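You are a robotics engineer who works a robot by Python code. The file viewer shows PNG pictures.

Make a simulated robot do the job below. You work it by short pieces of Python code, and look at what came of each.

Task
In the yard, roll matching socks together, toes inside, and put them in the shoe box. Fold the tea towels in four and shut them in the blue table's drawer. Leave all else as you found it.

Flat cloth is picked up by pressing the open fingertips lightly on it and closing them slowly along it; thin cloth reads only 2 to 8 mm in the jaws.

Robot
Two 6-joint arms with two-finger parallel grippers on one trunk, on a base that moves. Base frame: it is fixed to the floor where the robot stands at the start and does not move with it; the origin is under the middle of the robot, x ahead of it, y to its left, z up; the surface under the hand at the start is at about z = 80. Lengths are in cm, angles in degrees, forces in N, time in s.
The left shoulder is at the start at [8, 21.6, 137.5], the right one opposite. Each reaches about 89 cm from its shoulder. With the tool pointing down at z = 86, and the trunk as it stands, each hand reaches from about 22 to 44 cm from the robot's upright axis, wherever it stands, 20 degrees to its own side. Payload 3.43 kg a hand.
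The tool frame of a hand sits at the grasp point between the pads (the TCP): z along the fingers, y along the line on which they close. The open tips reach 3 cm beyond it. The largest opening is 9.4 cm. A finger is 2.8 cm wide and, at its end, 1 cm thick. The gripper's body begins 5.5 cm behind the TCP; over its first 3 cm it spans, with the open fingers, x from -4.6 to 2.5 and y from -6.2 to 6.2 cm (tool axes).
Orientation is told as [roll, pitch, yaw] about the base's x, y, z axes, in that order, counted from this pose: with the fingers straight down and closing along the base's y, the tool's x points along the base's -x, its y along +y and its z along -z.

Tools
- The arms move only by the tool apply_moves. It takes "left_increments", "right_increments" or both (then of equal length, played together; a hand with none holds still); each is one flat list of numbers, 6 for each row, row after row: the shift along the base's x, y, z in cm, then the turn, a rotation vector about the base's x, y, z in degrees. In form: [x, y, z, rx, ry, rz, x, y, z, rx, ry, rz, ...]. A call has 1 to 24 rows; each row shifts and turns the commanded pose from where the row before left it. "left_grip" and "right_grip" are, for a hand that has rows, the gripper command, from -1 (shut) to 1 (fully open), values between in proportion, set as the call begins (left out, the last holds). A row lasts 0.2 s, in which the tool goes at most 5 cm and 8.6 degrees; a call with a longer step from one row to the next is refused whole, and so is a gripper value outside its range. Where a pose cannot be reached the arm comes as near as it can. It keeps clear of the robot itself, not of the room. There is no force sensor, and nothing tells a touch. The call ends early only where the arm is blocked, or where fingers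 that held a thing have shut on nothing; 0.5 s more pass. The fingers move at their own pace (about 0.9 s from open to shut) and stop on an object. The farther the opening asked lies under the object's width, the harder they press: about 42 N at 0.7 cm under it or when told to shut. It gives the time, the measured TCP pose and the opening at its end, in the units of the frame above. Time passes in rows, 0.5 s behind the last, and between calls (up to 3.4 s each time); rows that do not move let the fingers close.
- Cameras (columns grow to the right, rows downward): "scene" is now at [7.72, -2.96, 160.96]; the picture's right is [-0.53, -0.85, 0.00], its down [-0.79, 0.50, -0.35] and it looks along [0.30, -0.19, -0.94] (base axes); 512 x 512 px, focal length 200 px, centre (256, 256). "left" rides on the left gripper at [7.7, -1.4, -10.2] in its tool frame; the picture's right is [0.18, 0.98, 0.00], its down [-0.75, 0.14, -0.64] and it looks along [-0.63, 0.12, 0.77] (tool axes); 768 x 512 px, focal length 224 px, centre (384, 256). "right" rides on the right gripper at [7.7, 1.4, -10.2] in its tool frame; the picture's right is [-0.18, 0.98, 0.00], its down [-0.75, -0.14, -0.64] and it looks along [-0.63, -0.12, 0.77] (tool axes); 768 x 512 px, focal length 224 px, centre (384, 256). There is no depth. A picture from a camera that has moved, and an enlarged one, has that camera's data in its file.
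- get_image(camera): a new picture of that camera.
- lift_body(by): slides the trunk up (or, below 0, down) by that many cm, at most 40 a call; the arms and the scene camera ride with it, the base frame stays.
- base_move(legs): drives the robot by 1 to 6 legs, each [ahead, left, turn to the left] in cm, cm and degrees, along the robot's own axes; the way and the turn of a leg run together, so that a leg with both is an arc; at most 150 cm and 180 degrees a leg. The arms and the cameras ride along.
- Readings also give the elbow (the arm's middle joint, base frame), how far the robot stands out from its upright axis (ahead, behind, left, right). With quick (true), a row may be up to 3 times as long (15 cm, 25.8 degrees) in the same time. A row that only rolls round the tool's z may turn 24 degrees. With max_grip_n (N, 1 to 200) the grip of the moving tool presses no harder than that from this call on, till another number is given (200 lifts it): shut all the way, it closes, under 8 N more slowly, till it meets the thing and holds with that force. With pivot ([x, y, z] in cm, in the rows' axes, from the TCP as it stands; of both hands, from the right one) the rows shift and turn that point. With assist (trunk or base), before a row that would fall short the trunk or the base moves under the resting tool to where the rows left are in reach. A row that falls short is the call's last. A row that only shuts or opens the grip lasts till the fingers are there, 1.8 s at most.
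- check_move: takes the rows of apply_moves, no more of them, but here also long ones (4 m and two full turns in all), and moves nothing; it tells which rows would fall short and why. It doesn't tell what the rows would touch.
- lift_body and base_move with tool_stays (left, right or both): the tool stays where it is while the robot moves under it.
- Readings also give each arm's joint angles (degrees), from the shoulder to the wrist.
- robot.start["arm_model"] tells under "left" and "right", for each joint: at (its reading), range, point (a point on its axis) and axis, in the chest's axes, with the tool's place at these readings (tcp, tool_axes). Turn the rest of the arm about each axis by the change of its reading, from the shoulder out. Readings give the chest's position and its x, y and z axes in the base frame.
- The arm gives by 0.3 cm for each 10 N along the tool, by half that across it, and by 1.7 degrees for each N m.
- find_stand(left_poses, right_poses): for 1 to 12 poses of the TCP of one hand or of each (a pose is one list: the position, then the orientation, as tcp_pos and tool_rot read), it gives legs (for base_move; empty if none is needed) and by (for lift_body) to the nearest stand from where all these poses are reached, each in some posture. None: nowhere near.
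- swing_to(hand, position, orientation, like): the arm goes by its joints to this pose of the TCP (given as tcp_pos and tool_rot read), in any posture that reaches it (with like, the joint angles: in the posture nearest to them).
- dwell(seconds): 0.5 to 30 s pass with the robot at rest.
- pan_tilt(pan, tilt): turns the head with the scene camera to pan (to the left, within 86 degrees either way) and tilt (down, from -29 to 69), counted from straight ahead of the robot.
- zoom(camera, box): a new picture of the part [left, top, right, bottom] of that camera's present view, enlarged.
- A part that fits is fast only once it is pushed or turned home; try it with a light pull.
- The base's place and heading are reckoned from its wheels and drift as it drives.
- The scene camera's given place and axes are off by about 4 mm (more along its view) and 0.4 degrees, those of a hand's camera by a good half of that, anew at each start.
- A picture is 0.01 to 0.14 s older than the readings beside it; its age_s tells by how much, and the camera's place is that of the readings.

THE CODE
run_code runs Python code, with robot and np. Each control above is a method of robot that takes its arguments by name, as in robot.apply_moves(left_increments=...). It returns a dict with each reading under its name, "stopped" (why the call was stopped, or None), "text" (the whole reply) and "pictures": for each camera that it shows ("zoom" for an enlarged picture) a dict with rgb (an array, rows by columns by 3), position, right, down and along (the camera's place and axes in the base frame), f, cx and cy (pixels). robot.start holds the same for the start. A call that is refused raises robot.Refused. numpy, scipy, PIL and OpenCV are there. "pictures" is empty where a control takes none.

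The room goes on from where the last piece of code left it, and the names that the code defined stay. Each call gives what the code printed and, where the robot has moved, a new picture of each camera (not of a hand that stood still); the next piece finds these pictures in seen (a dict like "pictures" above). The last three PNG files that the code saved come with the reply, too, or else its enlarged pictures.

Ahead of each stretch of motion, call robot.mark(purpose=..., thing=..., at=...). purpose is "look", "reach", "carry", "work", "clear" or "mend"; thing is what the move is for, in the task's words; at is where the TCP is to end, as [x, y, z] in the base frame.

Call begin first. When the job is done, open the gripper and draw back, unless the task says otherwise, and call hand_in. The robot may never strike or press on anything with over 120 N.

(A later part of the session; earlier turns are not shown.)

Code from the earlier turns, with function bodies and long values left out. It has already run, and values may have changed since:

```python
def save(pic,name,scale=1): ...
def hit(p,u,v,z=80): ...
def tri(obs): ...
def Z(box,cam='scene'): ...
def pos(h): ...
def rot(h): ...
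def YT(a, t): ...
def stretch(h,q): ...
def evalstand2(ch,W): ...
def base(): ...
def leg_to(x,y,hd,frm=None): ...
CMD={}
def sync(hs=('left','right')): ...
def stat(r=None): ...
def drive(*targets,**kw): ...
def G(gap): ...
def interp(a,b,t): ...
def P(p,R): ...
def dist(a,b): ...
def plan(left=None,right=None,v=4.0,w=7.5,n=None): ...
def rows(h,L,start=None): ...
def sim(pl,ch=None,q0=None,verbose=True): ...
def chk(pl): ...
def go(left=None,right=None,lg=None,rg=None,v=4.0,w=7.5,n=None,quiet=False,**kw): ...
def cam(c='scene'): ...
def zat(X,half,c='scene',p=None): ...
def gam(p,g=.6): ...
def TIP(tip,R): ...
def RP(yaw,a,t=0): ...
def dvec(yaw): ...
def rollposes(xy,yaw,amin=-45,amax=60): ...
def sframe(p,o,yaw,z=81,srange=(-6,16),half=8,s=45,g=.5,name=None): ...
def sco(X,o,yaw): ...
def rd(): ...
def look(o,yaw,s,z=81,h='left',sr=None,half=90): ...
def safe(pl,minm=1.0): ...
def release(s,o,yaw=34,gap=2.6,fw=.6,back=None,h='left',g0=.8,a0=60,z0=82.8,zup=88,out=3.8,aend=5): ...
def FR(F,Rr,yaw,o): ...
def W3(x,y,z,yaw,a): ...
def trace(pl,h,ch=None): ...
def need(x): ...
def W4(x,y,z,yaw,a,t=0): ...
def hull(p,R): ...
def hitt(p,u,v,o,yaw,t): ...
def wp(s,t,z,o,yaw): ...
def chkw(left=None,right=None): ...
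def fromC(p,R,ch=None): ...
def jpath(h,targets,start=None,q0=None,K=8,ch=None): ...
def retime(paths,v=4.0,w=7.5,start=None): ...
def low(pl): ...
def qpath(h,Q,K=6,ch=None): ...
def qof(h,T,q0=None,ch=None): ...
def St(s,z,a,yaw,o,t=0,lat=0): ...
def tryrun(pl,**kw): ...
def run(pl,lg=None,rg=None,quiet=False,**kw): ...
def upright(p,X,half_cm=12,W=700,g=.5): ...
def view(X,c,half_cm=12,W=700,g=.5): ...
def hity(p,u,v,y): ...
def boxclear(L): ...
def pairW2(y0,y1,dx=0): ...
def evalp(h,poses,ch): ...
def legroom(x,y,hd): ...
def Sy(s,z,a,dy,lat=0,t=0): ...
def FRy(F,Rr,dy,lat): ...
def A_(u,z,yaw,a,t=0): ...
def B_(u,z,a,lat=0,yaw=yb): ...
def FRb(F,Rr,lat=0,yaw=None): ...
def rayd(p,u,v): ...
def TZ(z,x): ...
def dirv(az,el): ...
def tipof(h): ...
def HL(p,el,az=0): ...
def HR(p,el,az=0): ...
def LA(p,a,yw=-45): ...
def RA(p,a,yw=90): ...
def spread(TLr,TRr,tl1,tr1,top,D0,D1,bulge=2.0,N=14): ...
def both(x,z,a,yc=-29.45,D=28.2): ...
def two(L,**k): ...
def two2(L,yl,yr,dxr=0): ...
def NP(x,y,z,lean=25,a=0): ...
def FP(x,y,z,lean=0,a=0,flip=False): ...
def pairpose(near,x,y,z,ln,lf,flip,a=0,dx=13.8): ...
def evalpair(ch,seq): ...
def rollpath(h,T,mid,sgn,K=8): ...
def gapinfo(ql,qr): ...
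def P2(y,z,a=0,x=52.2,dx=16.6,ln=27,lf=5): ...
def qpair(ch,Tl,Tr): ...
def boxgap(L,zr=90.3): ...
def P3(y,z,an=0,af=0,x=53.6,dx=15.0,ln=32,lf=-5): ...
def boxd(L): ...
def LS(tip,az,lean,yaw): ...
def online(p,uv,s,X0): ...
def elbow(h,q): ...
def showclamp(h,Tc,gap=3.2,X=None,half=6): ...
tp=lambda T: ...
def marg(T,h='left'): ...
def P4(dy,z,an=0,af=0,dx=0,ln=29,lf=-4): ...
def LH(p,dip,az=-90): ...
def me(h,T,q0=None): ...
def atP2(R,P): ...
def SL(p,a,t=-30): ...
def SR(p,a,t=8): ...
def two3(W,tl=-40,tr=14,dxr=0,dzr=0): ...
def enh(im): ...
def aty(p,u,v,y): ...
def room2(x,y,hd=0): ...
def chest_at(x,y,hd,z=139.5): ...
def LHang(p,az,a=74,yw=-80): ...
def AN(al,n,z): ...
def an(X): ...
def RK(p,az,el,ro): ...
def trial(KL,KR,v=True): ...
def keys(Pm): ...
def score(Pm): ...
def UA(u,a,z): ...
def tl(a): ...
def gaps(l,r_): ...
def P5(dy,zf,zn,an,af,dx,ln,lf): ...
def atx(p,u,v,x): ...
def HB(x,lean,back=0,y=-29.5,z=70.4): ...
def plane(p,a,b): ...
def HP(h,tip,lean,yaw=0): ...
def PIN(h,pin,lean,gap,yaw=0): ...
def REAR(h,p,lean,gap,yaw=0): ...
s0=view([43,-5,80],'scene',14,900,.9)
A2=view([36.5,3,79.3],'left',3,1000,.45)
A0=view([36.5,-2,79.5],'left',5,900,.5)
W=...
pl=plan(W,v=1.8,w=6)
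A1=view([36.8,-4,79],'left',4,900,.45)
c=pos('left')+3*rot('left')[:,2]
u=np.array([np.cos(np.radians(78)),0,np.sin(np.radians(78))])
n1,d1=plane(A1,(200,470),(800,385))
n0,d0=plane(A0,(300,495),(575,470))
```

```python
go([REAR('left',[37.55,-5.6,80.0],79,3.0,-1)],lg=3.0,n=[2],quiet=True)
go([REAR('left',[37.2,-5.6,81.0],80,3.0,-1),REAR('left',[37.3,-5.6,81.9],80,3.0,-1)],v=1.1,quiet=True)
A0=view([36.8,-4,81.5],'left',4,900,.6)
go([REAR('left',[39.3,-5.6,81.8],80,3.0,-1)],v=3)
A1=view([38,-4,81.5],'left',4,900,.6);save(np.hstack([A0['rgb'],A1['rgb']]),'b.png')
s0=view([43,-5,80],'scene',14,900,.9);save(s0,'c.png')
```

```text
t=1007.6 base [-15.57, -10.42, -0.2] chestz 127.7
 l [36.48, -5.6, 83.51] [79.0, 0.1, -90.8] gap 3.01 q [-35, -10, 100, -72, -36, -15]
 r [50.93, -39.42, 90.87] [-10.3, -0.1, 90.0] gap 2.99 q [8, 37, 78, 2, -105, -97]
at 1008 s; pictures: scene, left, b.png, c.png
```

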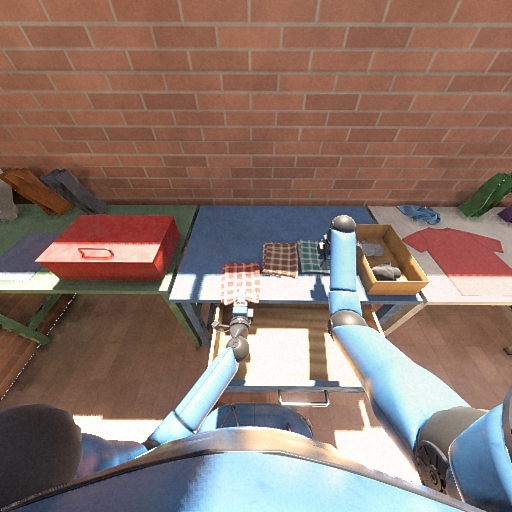

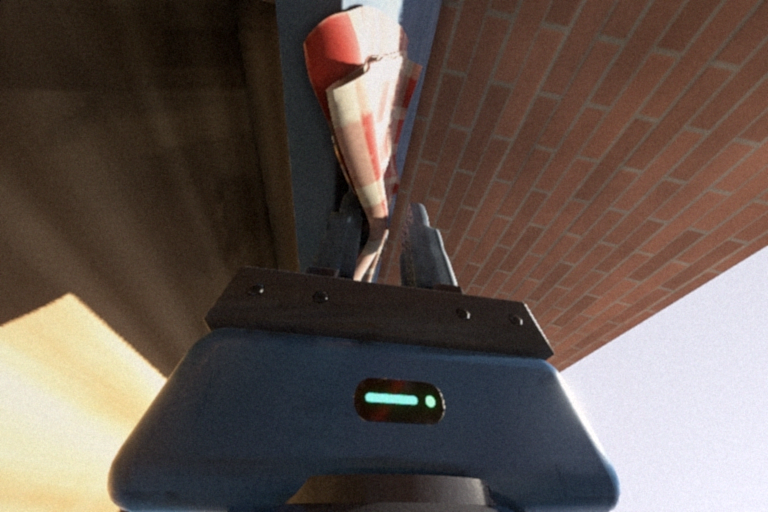

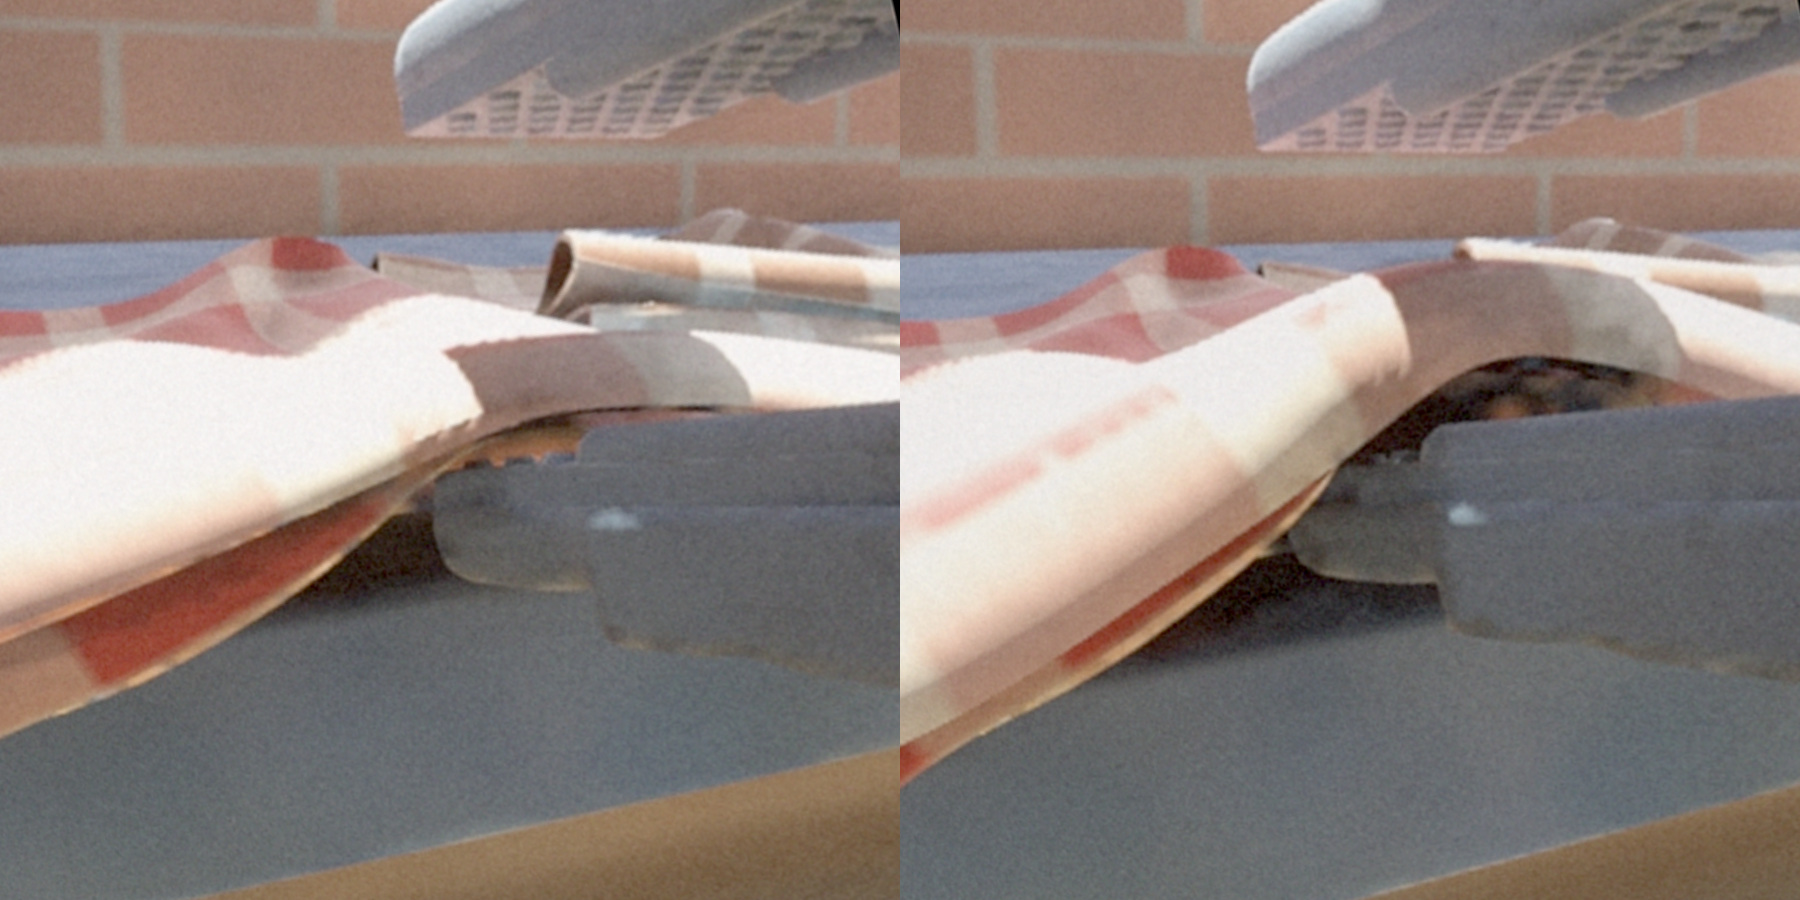

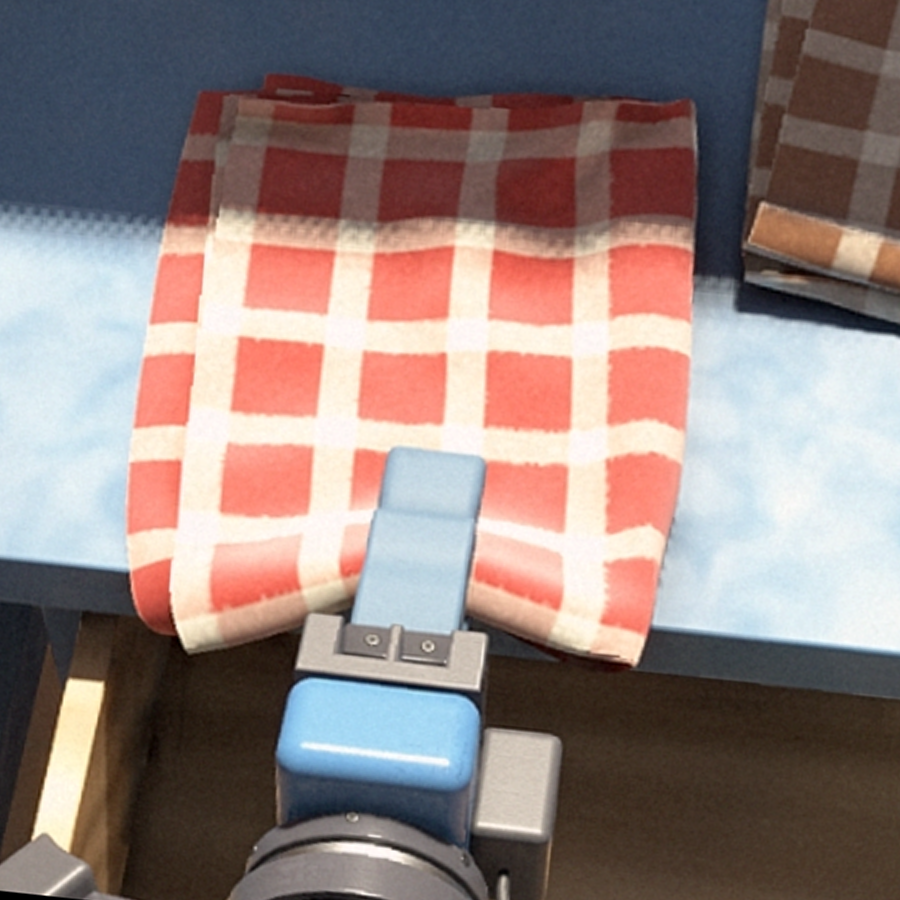

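```python
go([REAR('left',[37.7,-5.6,81.8],80,3.0,-1)],v=1.0,quiet=True)
A0=view([36.8,-4,81.5],'left',4,900,.45)
go([REAR('left',[37.7,-5.6,82.0],80,0.8,-1)],lg=0,n=[3],max_grip_n=30)
A1=view([36.8,-4,81.8],'left',4,900,.45);save(np.hstack([A0['rgb'],A1['rgb']]),'b.png')
s0=view([43,-5,80],'scene',14,900,.9);save(s0,'c.png')
```

```text
t=1010.0 base [-15.57, -10.42, -0.2] chestz 127.7
 l [34.72, -5.52, 82.6] [79.0, 0.1, -90.9] gap 0.4 q [-37, -12, 100, -75, -37, -11]
 r [50.92, -39.41, 90.87] [-10.3, -0.1, 90.0] gap 2.99 q [8, 37, 78, 2, -105, -97]
at 1010 s; pictures: scene, left, b.png, c.png
```

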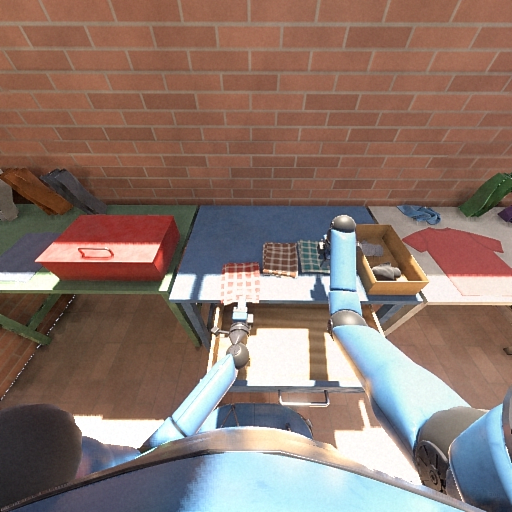

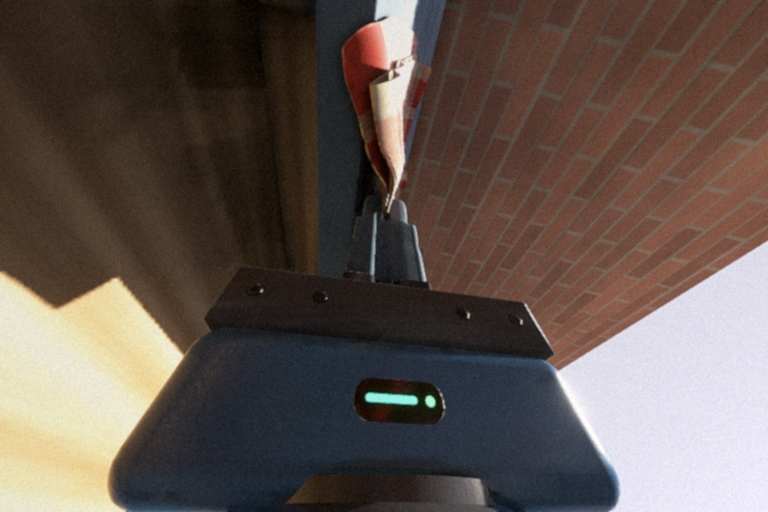

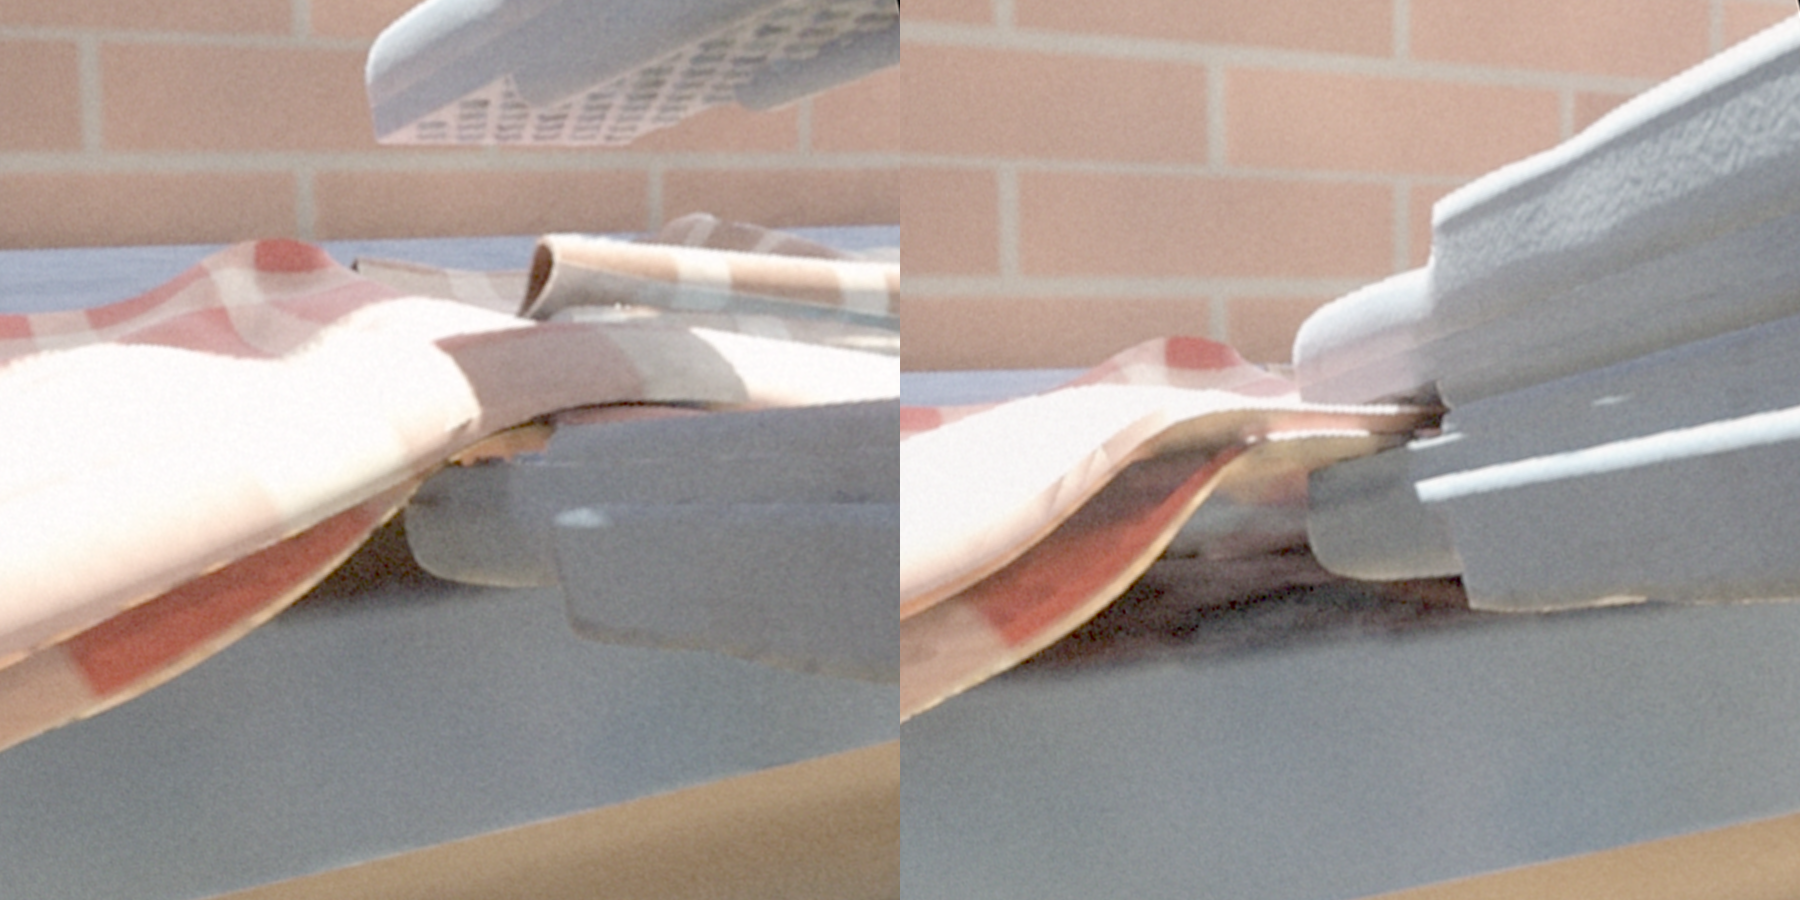

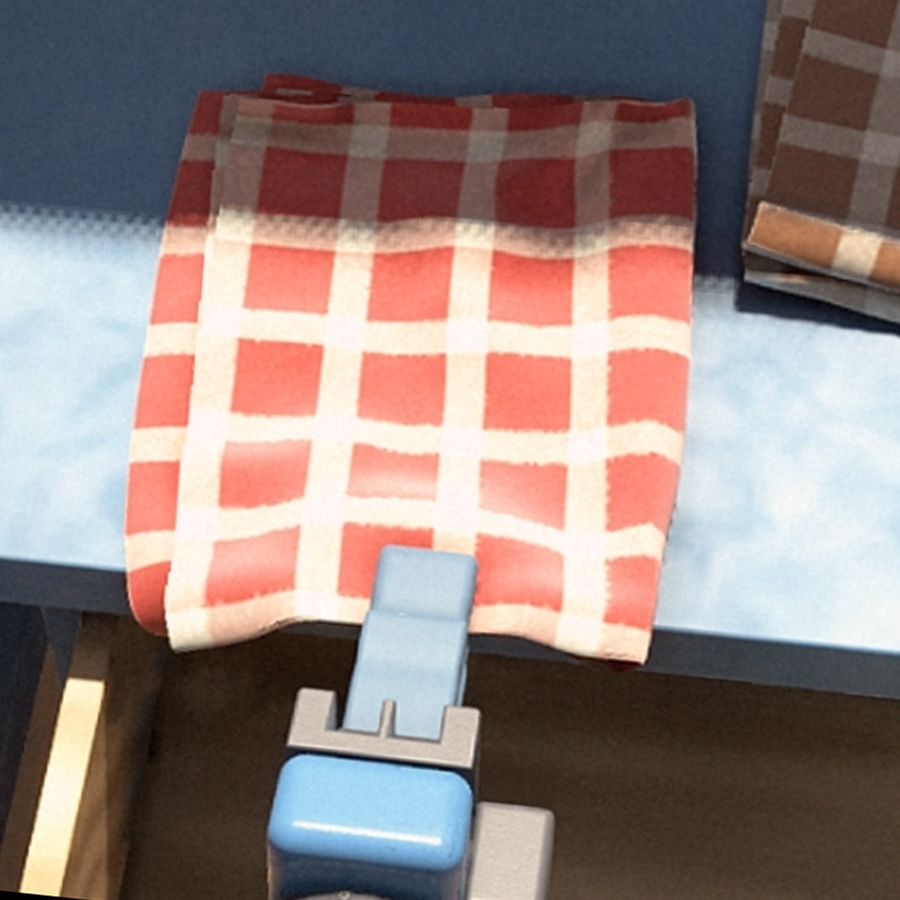

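```python
robot.mark(purpose='carry',thing='red tea towel',at=[16,-8,72])
W=[HP('left',[36.3,-6.2,87.5],66,-1),HP('left',[35.0,-7.2,94.5],52,0),HP('left',[34.2,-8,101],44,0)]
pl=plan(W,v=2.6,w=7);sim(pl);r=chk(pl)
W2=[HP('left',[34.5,-8,90],24,0)];print(me('left',W2[0]))
if 'every row' in r['text']:
    run(pl)
    A1=view([35,-6,91],'left',13,900,.6);s0=view([35,-6,90],'scene',14,900,.9);save(np.hstack([A1['rgb'],s0['rgb']]),'b.png')
    B=view([35,-8,90],'right',14,900,.6);save(B,'c.png')
```

```text
sim rows 9 {'left': 'err 0.0 margin 7 step 14 q [ -37   13  135  -26 -108  -70]'} armgap 16.8
check: every row is in reach
(0.0, array([ -31.,   12.,  119.,  -13., -110.,  -66.]))
t=1012.7 base [-15.57, -10.42, -0.2] chestz 127.7
 l [32.02, -8.08, 102.86] [43.1, 0.0, -90.2] gap 0.33 q [-37, 13, 135, -26, -109, -70]
 r [50.93, -39.43, 90.85] [-10.3, -0.1, 90.0] gap 2.99 q [8, 37, 78, 2, -105, -97]
at 1016 s; pictures: scene, left, b.png, c.png
```

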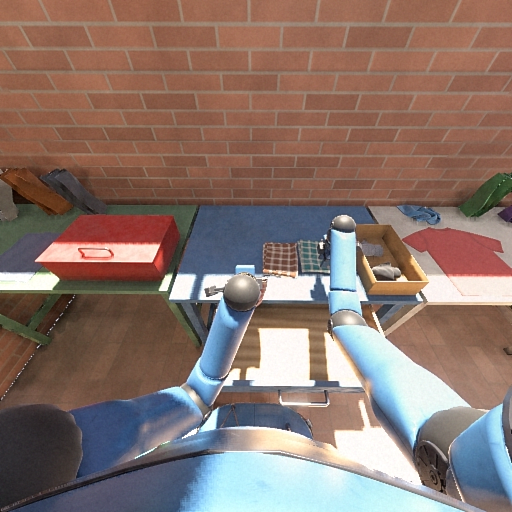

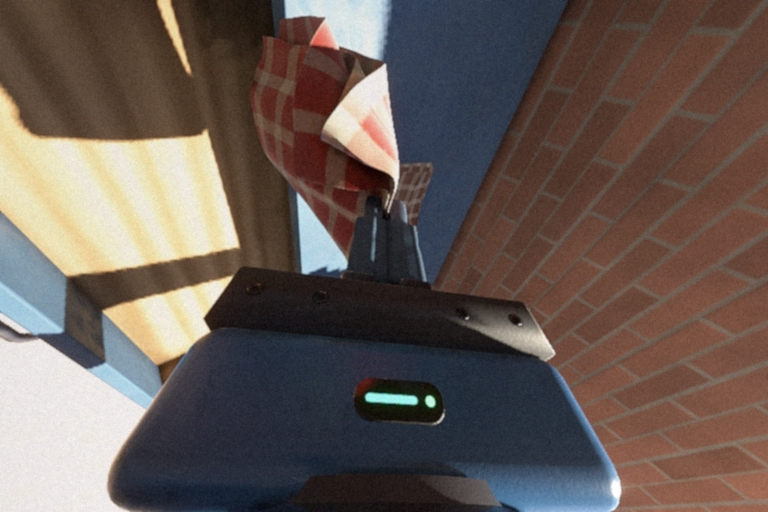

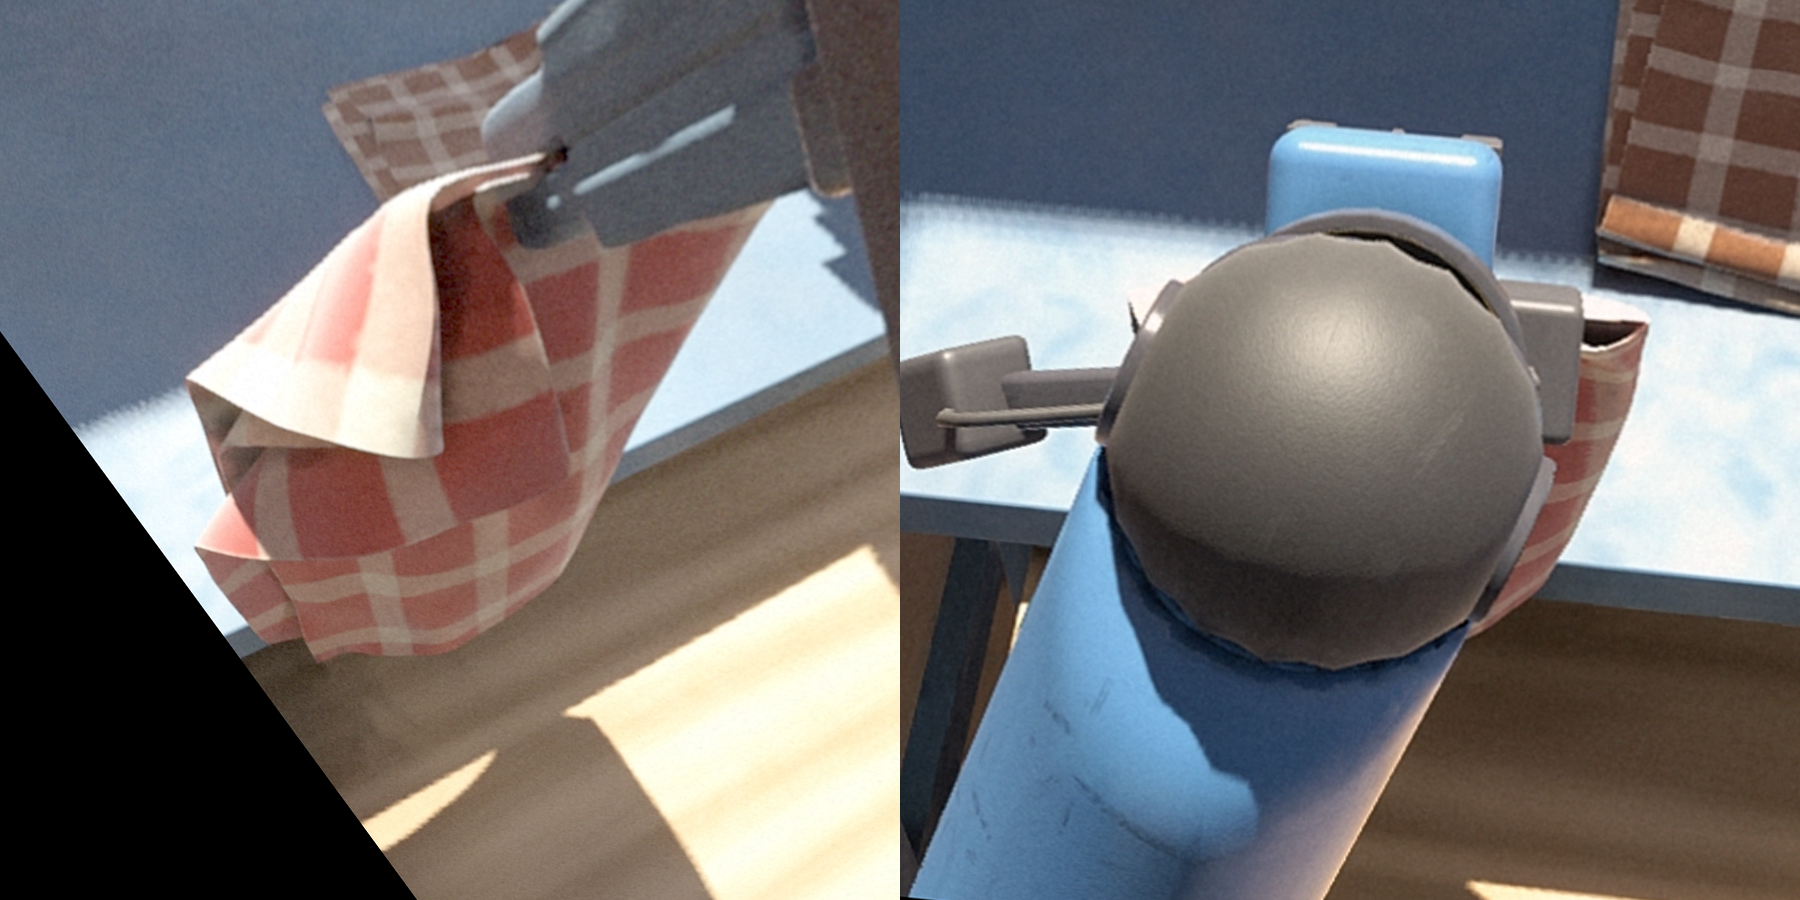

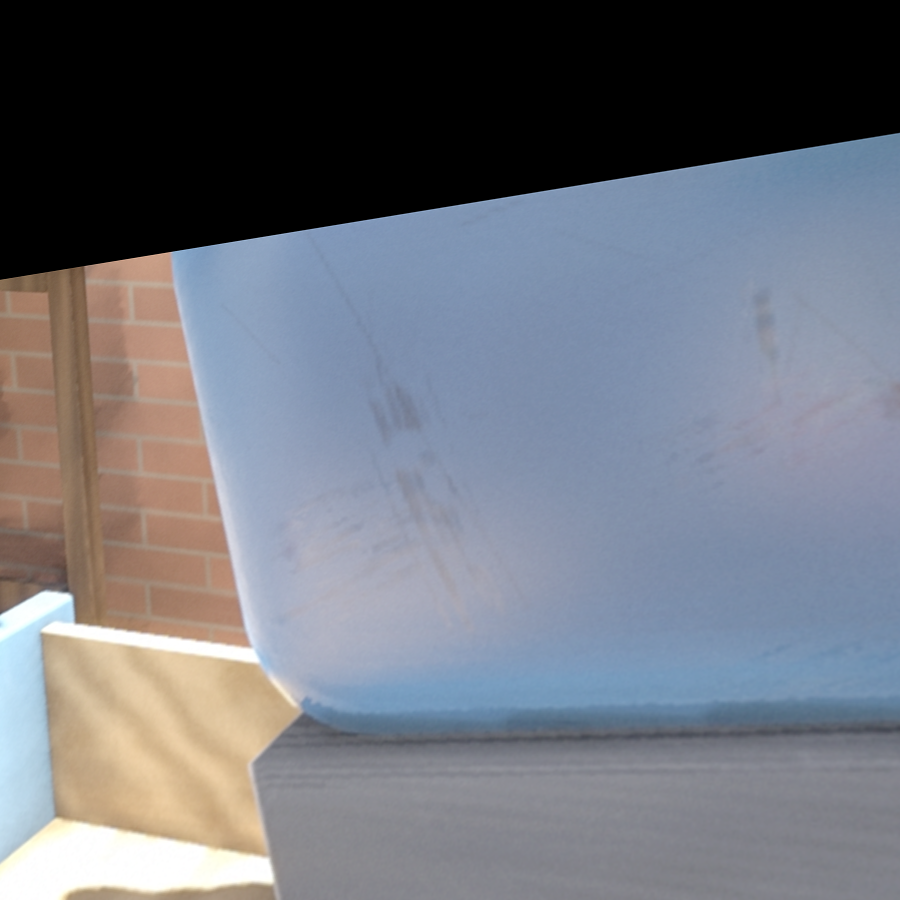

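```python
for uv in((320,660),(265,643),(455,648),(560,575)): print([hit(A1,*uv,zz).round(1) for zz in(80.5,82.5)])
W=[HP('left',[33.2,-8,95],33,0),HP('left',[33.6,-8,88.5],20,0)]
pl=plan(W,v=2.4,w=6);sim(pl);r=chk(pl)
if 'every row' in r['text']:
    run(pl)
    A1=view([34,-5,79],'left',13,900,.5);s0=view([34,-7,78],'scene',14,900,.7);save(np.hstack([A1['rgb'],s0['rgb']]),'b.png')
```

```text
[array([35. , -0.4, 80.5]), array([34.2, -0.4, 82.5])]
[array([36.6,  1.3, 80.5]), array([35.7,  1.2, 82.5])]
[array([33. , -5.2, 80.5]), array([32.4, -4.8, 82.5])]
[array([ 33.7, -10.4,  80.5]), array([33.1, -9.7, 82.5])]
sim rows 6 {'left': 'err 0.0 margin 3 step 4 q [ -30   12  118  -11 -112  -65]'} armgap 17.7
check: every row is in reach
t=1017.8 base [-15.57, -10.42, -0.2] chestz 127.7
 l [32.56, -8.02, 91.02] [18.9, 0.0, -90.0] gap 0.33 q [-30, 13, 117, -10, -113, -65]
 r [50.95, -39.4, 90.86] [-10.3, -0.1, 90.0] gap 2.99 q [8, 37, 78, 2, -105, -97]
at 1019 s; pictures: scene, left, b.png
```

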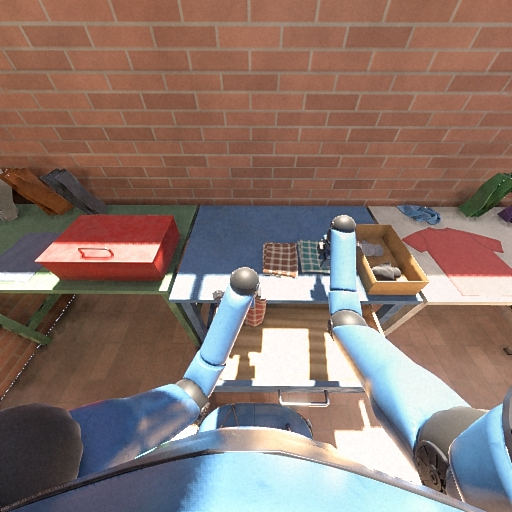

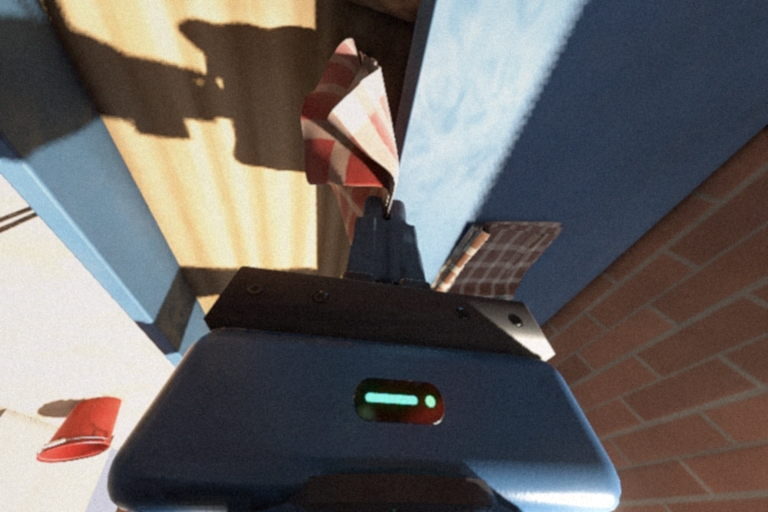

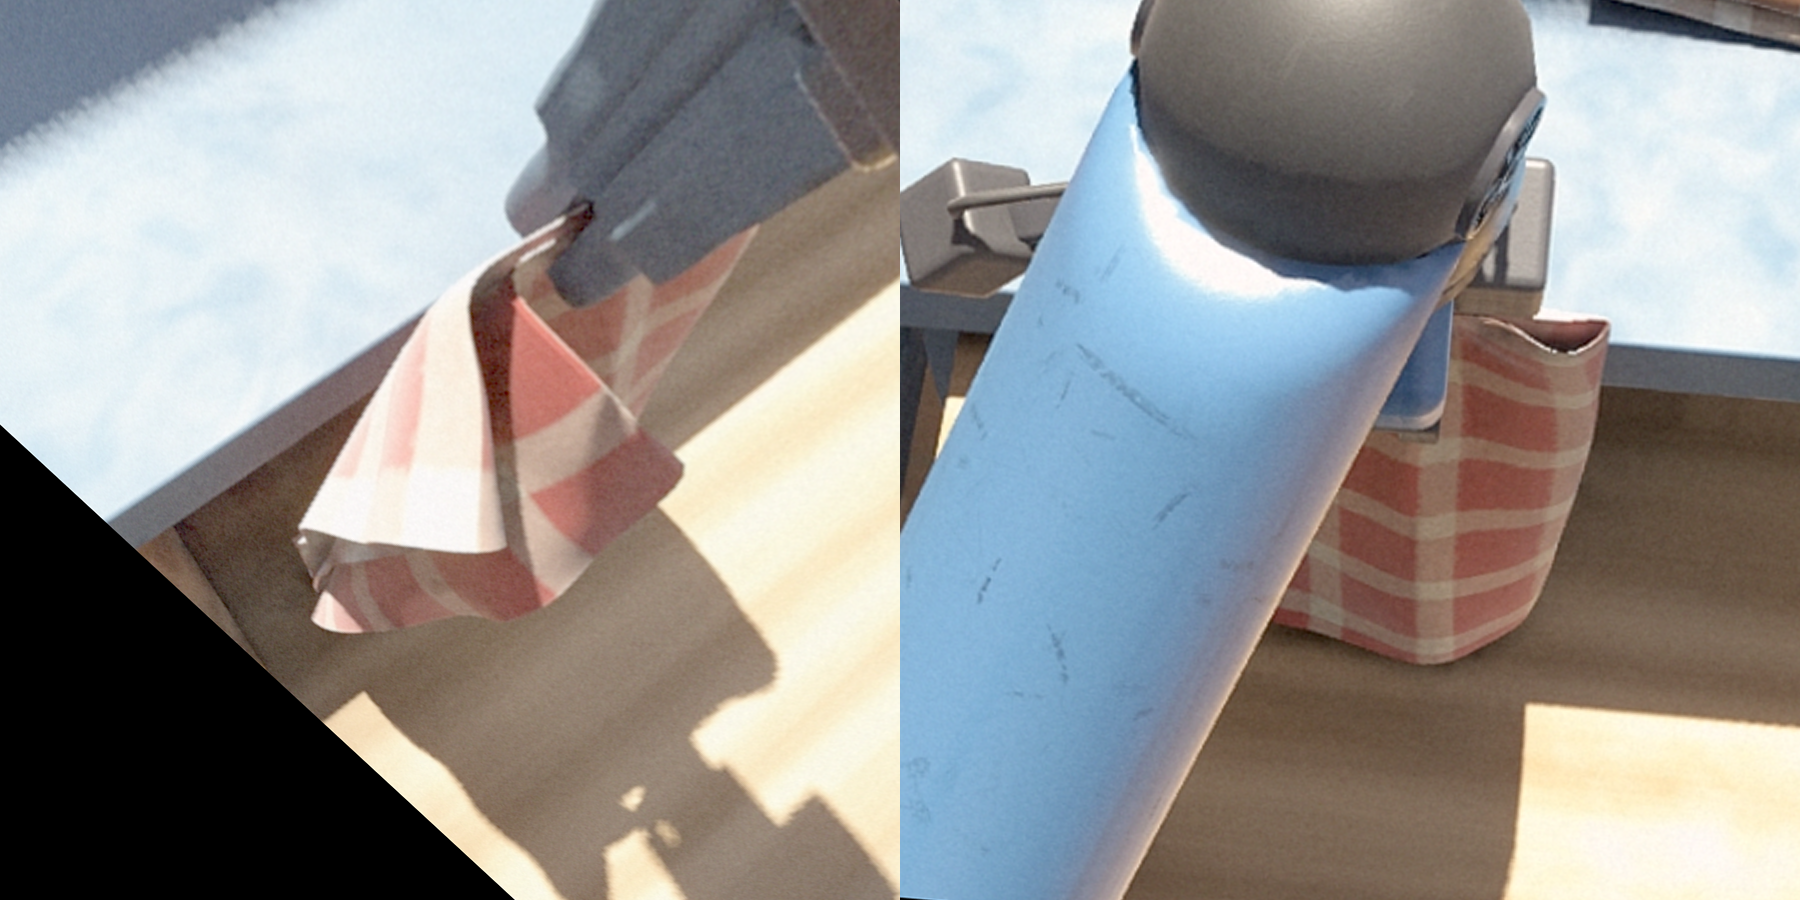

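```python
W=[HP('left',[34.9,-8,87.2],19,0),HP('left',[32.6,-8,84.8],18,0),HP('left',[28,-8,81.2],14,0),HP('left',[23.5,-8.2,77.2],8,0)]
for w_ in W+[HP('left',[19,-8.4,73],3,0),HP('left',[15,-8.6,70],0,0),HP('left',[14,-8.6,69],-8,0)]: print(me('left',w_))
pl=plan(W,v=2.2,w=6);sim(pl);r=chk(pl)
if 'every row' in r['text']:
    run(pl)
    A1=view([28,-5,71],'left',13,900,.6);s0=view([28,-7,70],'scene',14,900,.8);save(np.hstack([A1['rgb'],s0['rgb']]),'b.png')
```

```text
(0.0, array([ -29.,   13.,  114.,  -10., -110.,  -66.]))
(0.0, array([ -30.,    9.,  115.,  -10., -108.,  -64.]))
(0.0, array([ -33.,    3.,  116.,   -8., -107.,  -60.]))
(0.0, array([ -35.,   -1.,  114.,   -5., -107.,  -56.]))
(0.0, array([ -38.,   -5.,  111.,   -2., -104.,  -52.]))
(0.0, array([ -41.,   -9.,  110.,   -0., -101.,  -48.]))
(0.0, array([ -39.,   -6.,  105.,    5., -105.,  -50.]))
sim rows 9 {'left': 'err 0.0 margin 5 step 3 q [ -35   -1  114   -5 -107  -56]'} armgap 16.2
check: every row is in reach
t=1021.1 base [-15.57, -10.42, -0.2] chestz 127.7
 l [22.99, -8.25, 79.85] [6.8, 0.3, -90.0] gap 0.33 q [-35, -1, 113, -4, -107, -56]
 r [50.94, -39.42, 90.85] [-10.3, -0.1, 90.0] gap 2.99 q [8, 37, 78, 2, -105, -97]
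at 1021 s; pictures: scene, left, b.png
```

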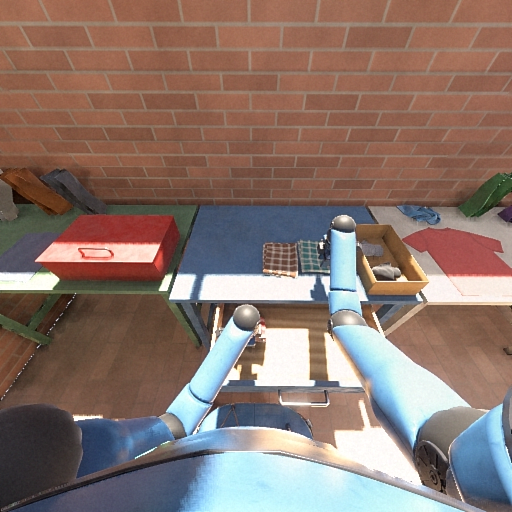

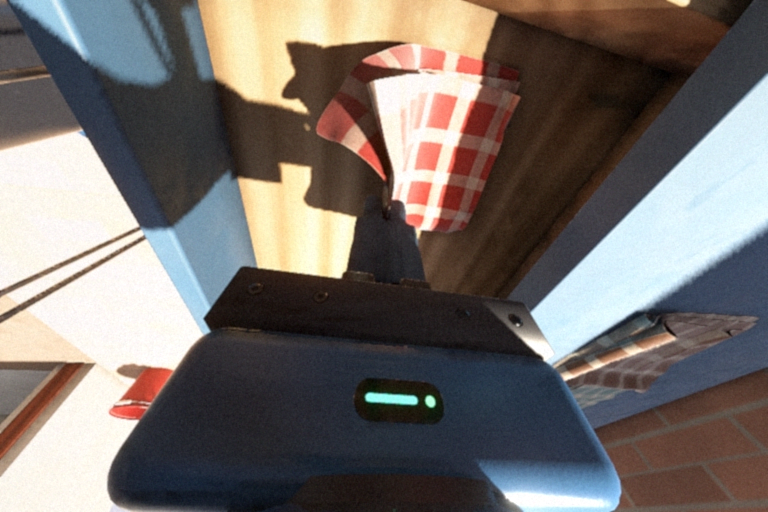

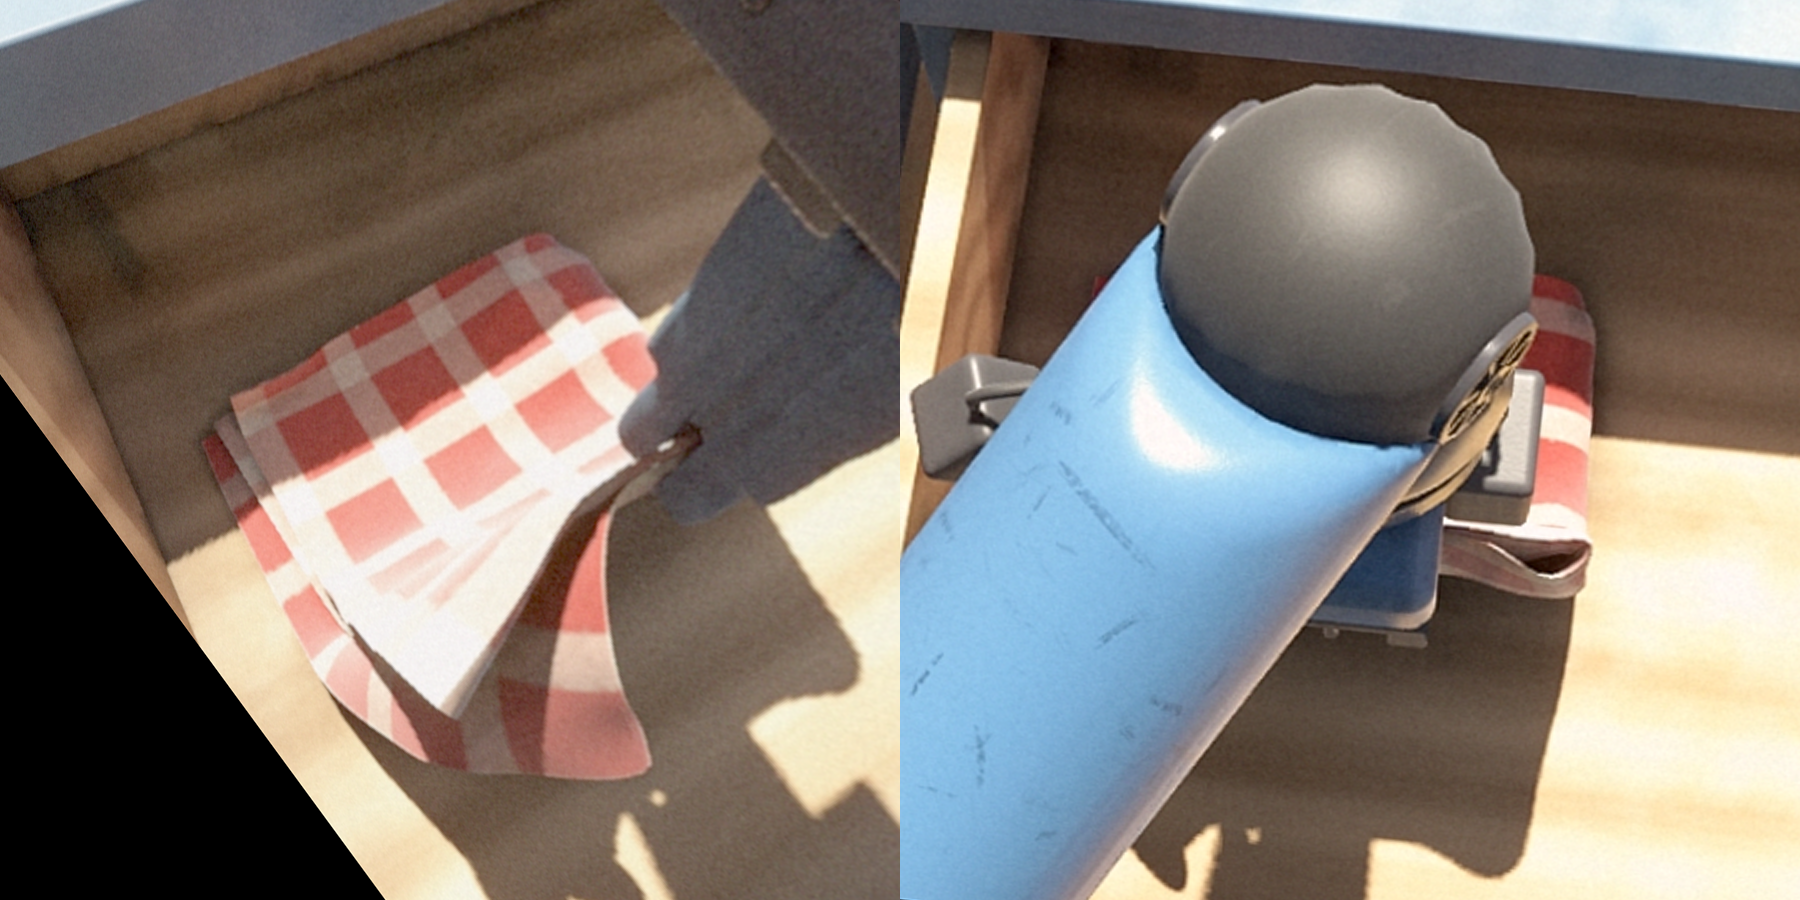

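```python
p=seen['left'];print(p['position'])
print('tail',hit(A1,205,442,66.5).round(1),hit(A1,232,395,66.8).round(1),hit(A1,545,235,66.8).round(1))
print('tri tail corner',tri([(A1,205,442),(s0,197,279)]),tri([(A1,545,236),(s0,660,277)]))
t1=hit(p,82,138,76.8);t2=hit(p,168,258,76.8);print('front top inner',t1.round(2),t2.round(2))
print('floor at wall',atx(p,206,40,t1[0]).round(2),atx(p,250,240,t1[0]).round(2),'wall x if floor 66.3',hit(p,206,40,66.3).round(2),hit(p,250,240,66.3).round(2))
z=Z([0,0,384,300],'left');save(gam(z,.7),'a.png',1.5)
```

```text
[20.36 -0.53 89.76]
tail [34.6  1.4 66.5] [35.7 -0.2 66.8] [ 36.2 -14.3  66.8]
tri tail corner (array([33.55965935,  1.52634553, 68.41045929]), [0.33, 0.33]) (array([ 35.01853432, -13.14851445,  68.67946674]), [0.15, 0.15])
front top inner [ 8.5  -5.48 76.8 ] [  9.24 -12.83  76.8 ]
floor at wall [ 8.5  -1.37 62.12] [  8.5  -21.79  62.86] wall x if floor 66.3 [10.29 -1.24 66.3 ] [ 10.02 -19.07  66.3 ]
at 1021 s; pictures: a.png
```

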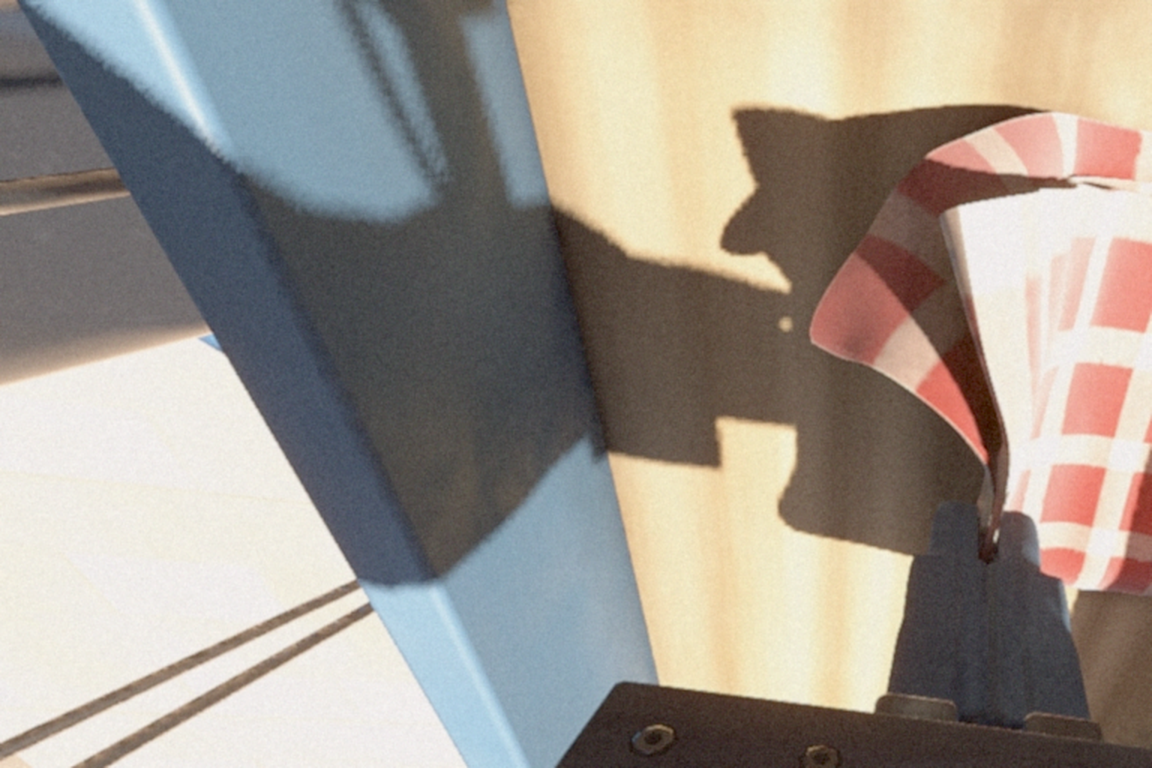

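```python
k=1.5
t1=hit(z,205/k,130/k,76.8);t2=hit(z,440/k,600/k,76.8);o1=hit(z,130/k,190/k,76.8);print('top inner',t1.round(2),t2.round(2),'outer',o1.round(2))
print('floor',atx(z,520/k,60/k,t1[0]).round(2),atx(z,650/k,660/k,t2[0]).round(2))
# left wall's foot and the back corner from two cameras
n1,d1=plane(A1,(25,215),(185,610));n0,d0=plane(s0,(147,50),(100,380))
for x in(28,40): print('left foot',np.linalg.solve(np.array([n1,n0,[1,0,0]]),[d1,d0,x]).round(2))
# shadow edge of the table top on the floor
print('shadow',hit(A1,170,562,66.3).round(1),hit(A1,880,255,66.3).round(1),hit(s0,700,438,66.3).round(1),hit(s0,895,455,66.3).round(1))
n1,d1=plane(A1,(170,562),(225,535));n0,d0=plane(s0,(700,438),(895,455))
pr_=cam('right');save(gam(Z([480,0,768,400],'right'),.8),'a.png',1.5)
print('back corner',aty(A1,12,205,4.0).round(1),atx(A1,12,205,50.5).round(1))
```

```text
top inner [10.22 -2.12 76.8 ] [ 10.19 -10.77  76.8 ] outer [ 8.77 -3.1  76.8 ]
floor [10.22 -0.39 65.99] [ 10.19 -21.5   66.8 ]
left foot [28.    6.58 55.5 ]
left foot [40.    8.18 46.98]
shadow [31.1  4.1 66.3] [ 28.6 -26.   66.3] [ 30.7 -14.9  66.3] [ 30.7 -21.2  66.3]
back corner [47.9  4.  67.6] [50.5  4.4 65.5]
at 1021 s; pictures: a.png
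```

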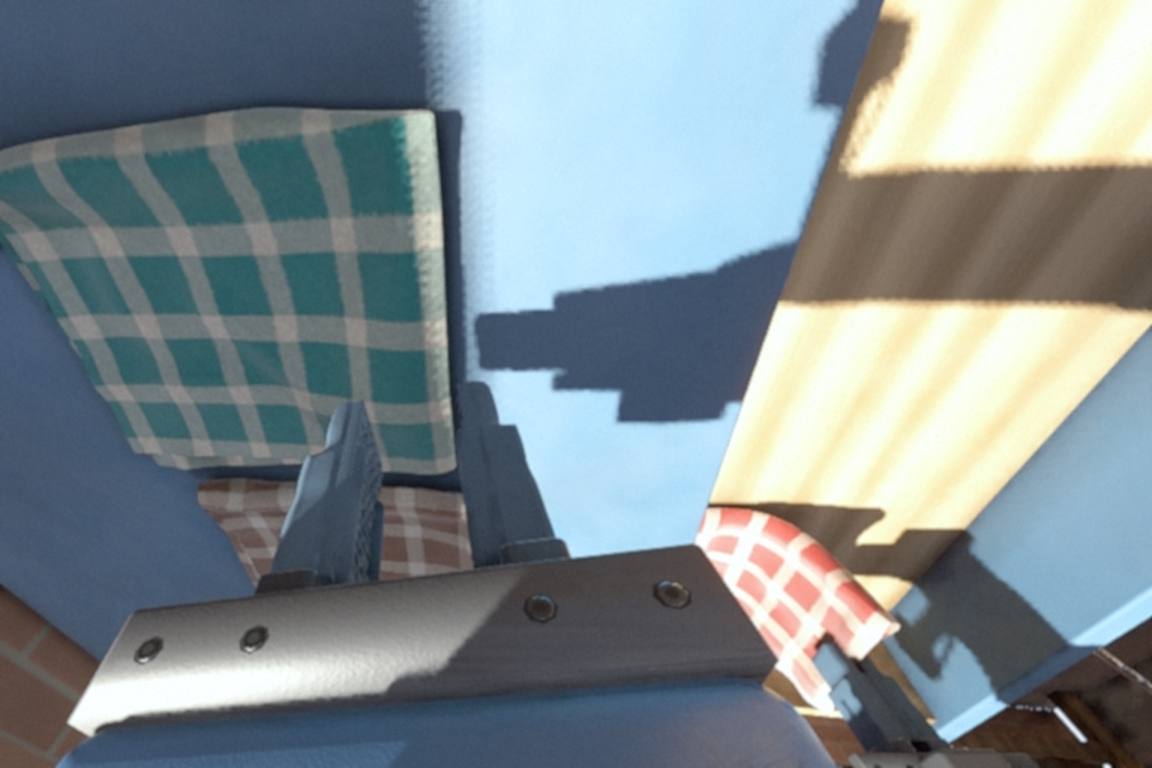

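```python
W=[HP('left',[19.3,-8.3,73.6],2,0),HP('left',[16.0,-8.6,70.3],-3,0)]
pl=plan(W,v=2.0,w=6);sim(pl);r=chk(pl);H=hull(*pl['left'][-1]);print(H[H[:,0]<11.5].round(1))
if 'every row' in r['text']:
    run(pl)
    A1=view([18,-3,68],'left',9,900,.8);s0=view([26,-7,68],'scene',14,900,.8);save(np.hstack([A1['rgb'],s0['rgb']]),'b.png')
    B=view([22,-10,68],'right',13,900,.8);save(B,'c.png')
```

```text
sim rows 6 {'left': 'err 0.0 margin 9 step 2 q [ -39   -6  108    2 -104  -51]'} armgap 16.2
check: every row is in reach
[[ 10.3 -13.2  79.1]
 [ 10.4 -13.2  82.1]
 [ 10.6 -13.2  85.1]
 [ 10.3  -6.1  79.1]
 [ 10.4  -6.1  82.1]
 [ 10.6  -6.1  85.1]]
t=1023.1 base [-15.57, -10.42, -0.2] chestz 127.7
 l [16.02, -8.63, 72.93] [-3.9, 0.2, -89.9] gap 0.33 q [-39, -6, 107, 2, -104, -50]
 r [50.92, -39.41, 90.87] [-10.3, -0.1, 90.0] gap 2.99 q [8, 37, 78, 2, -105, -97]
at 1023 s; pictures: scene, left, b.png, c.png
```

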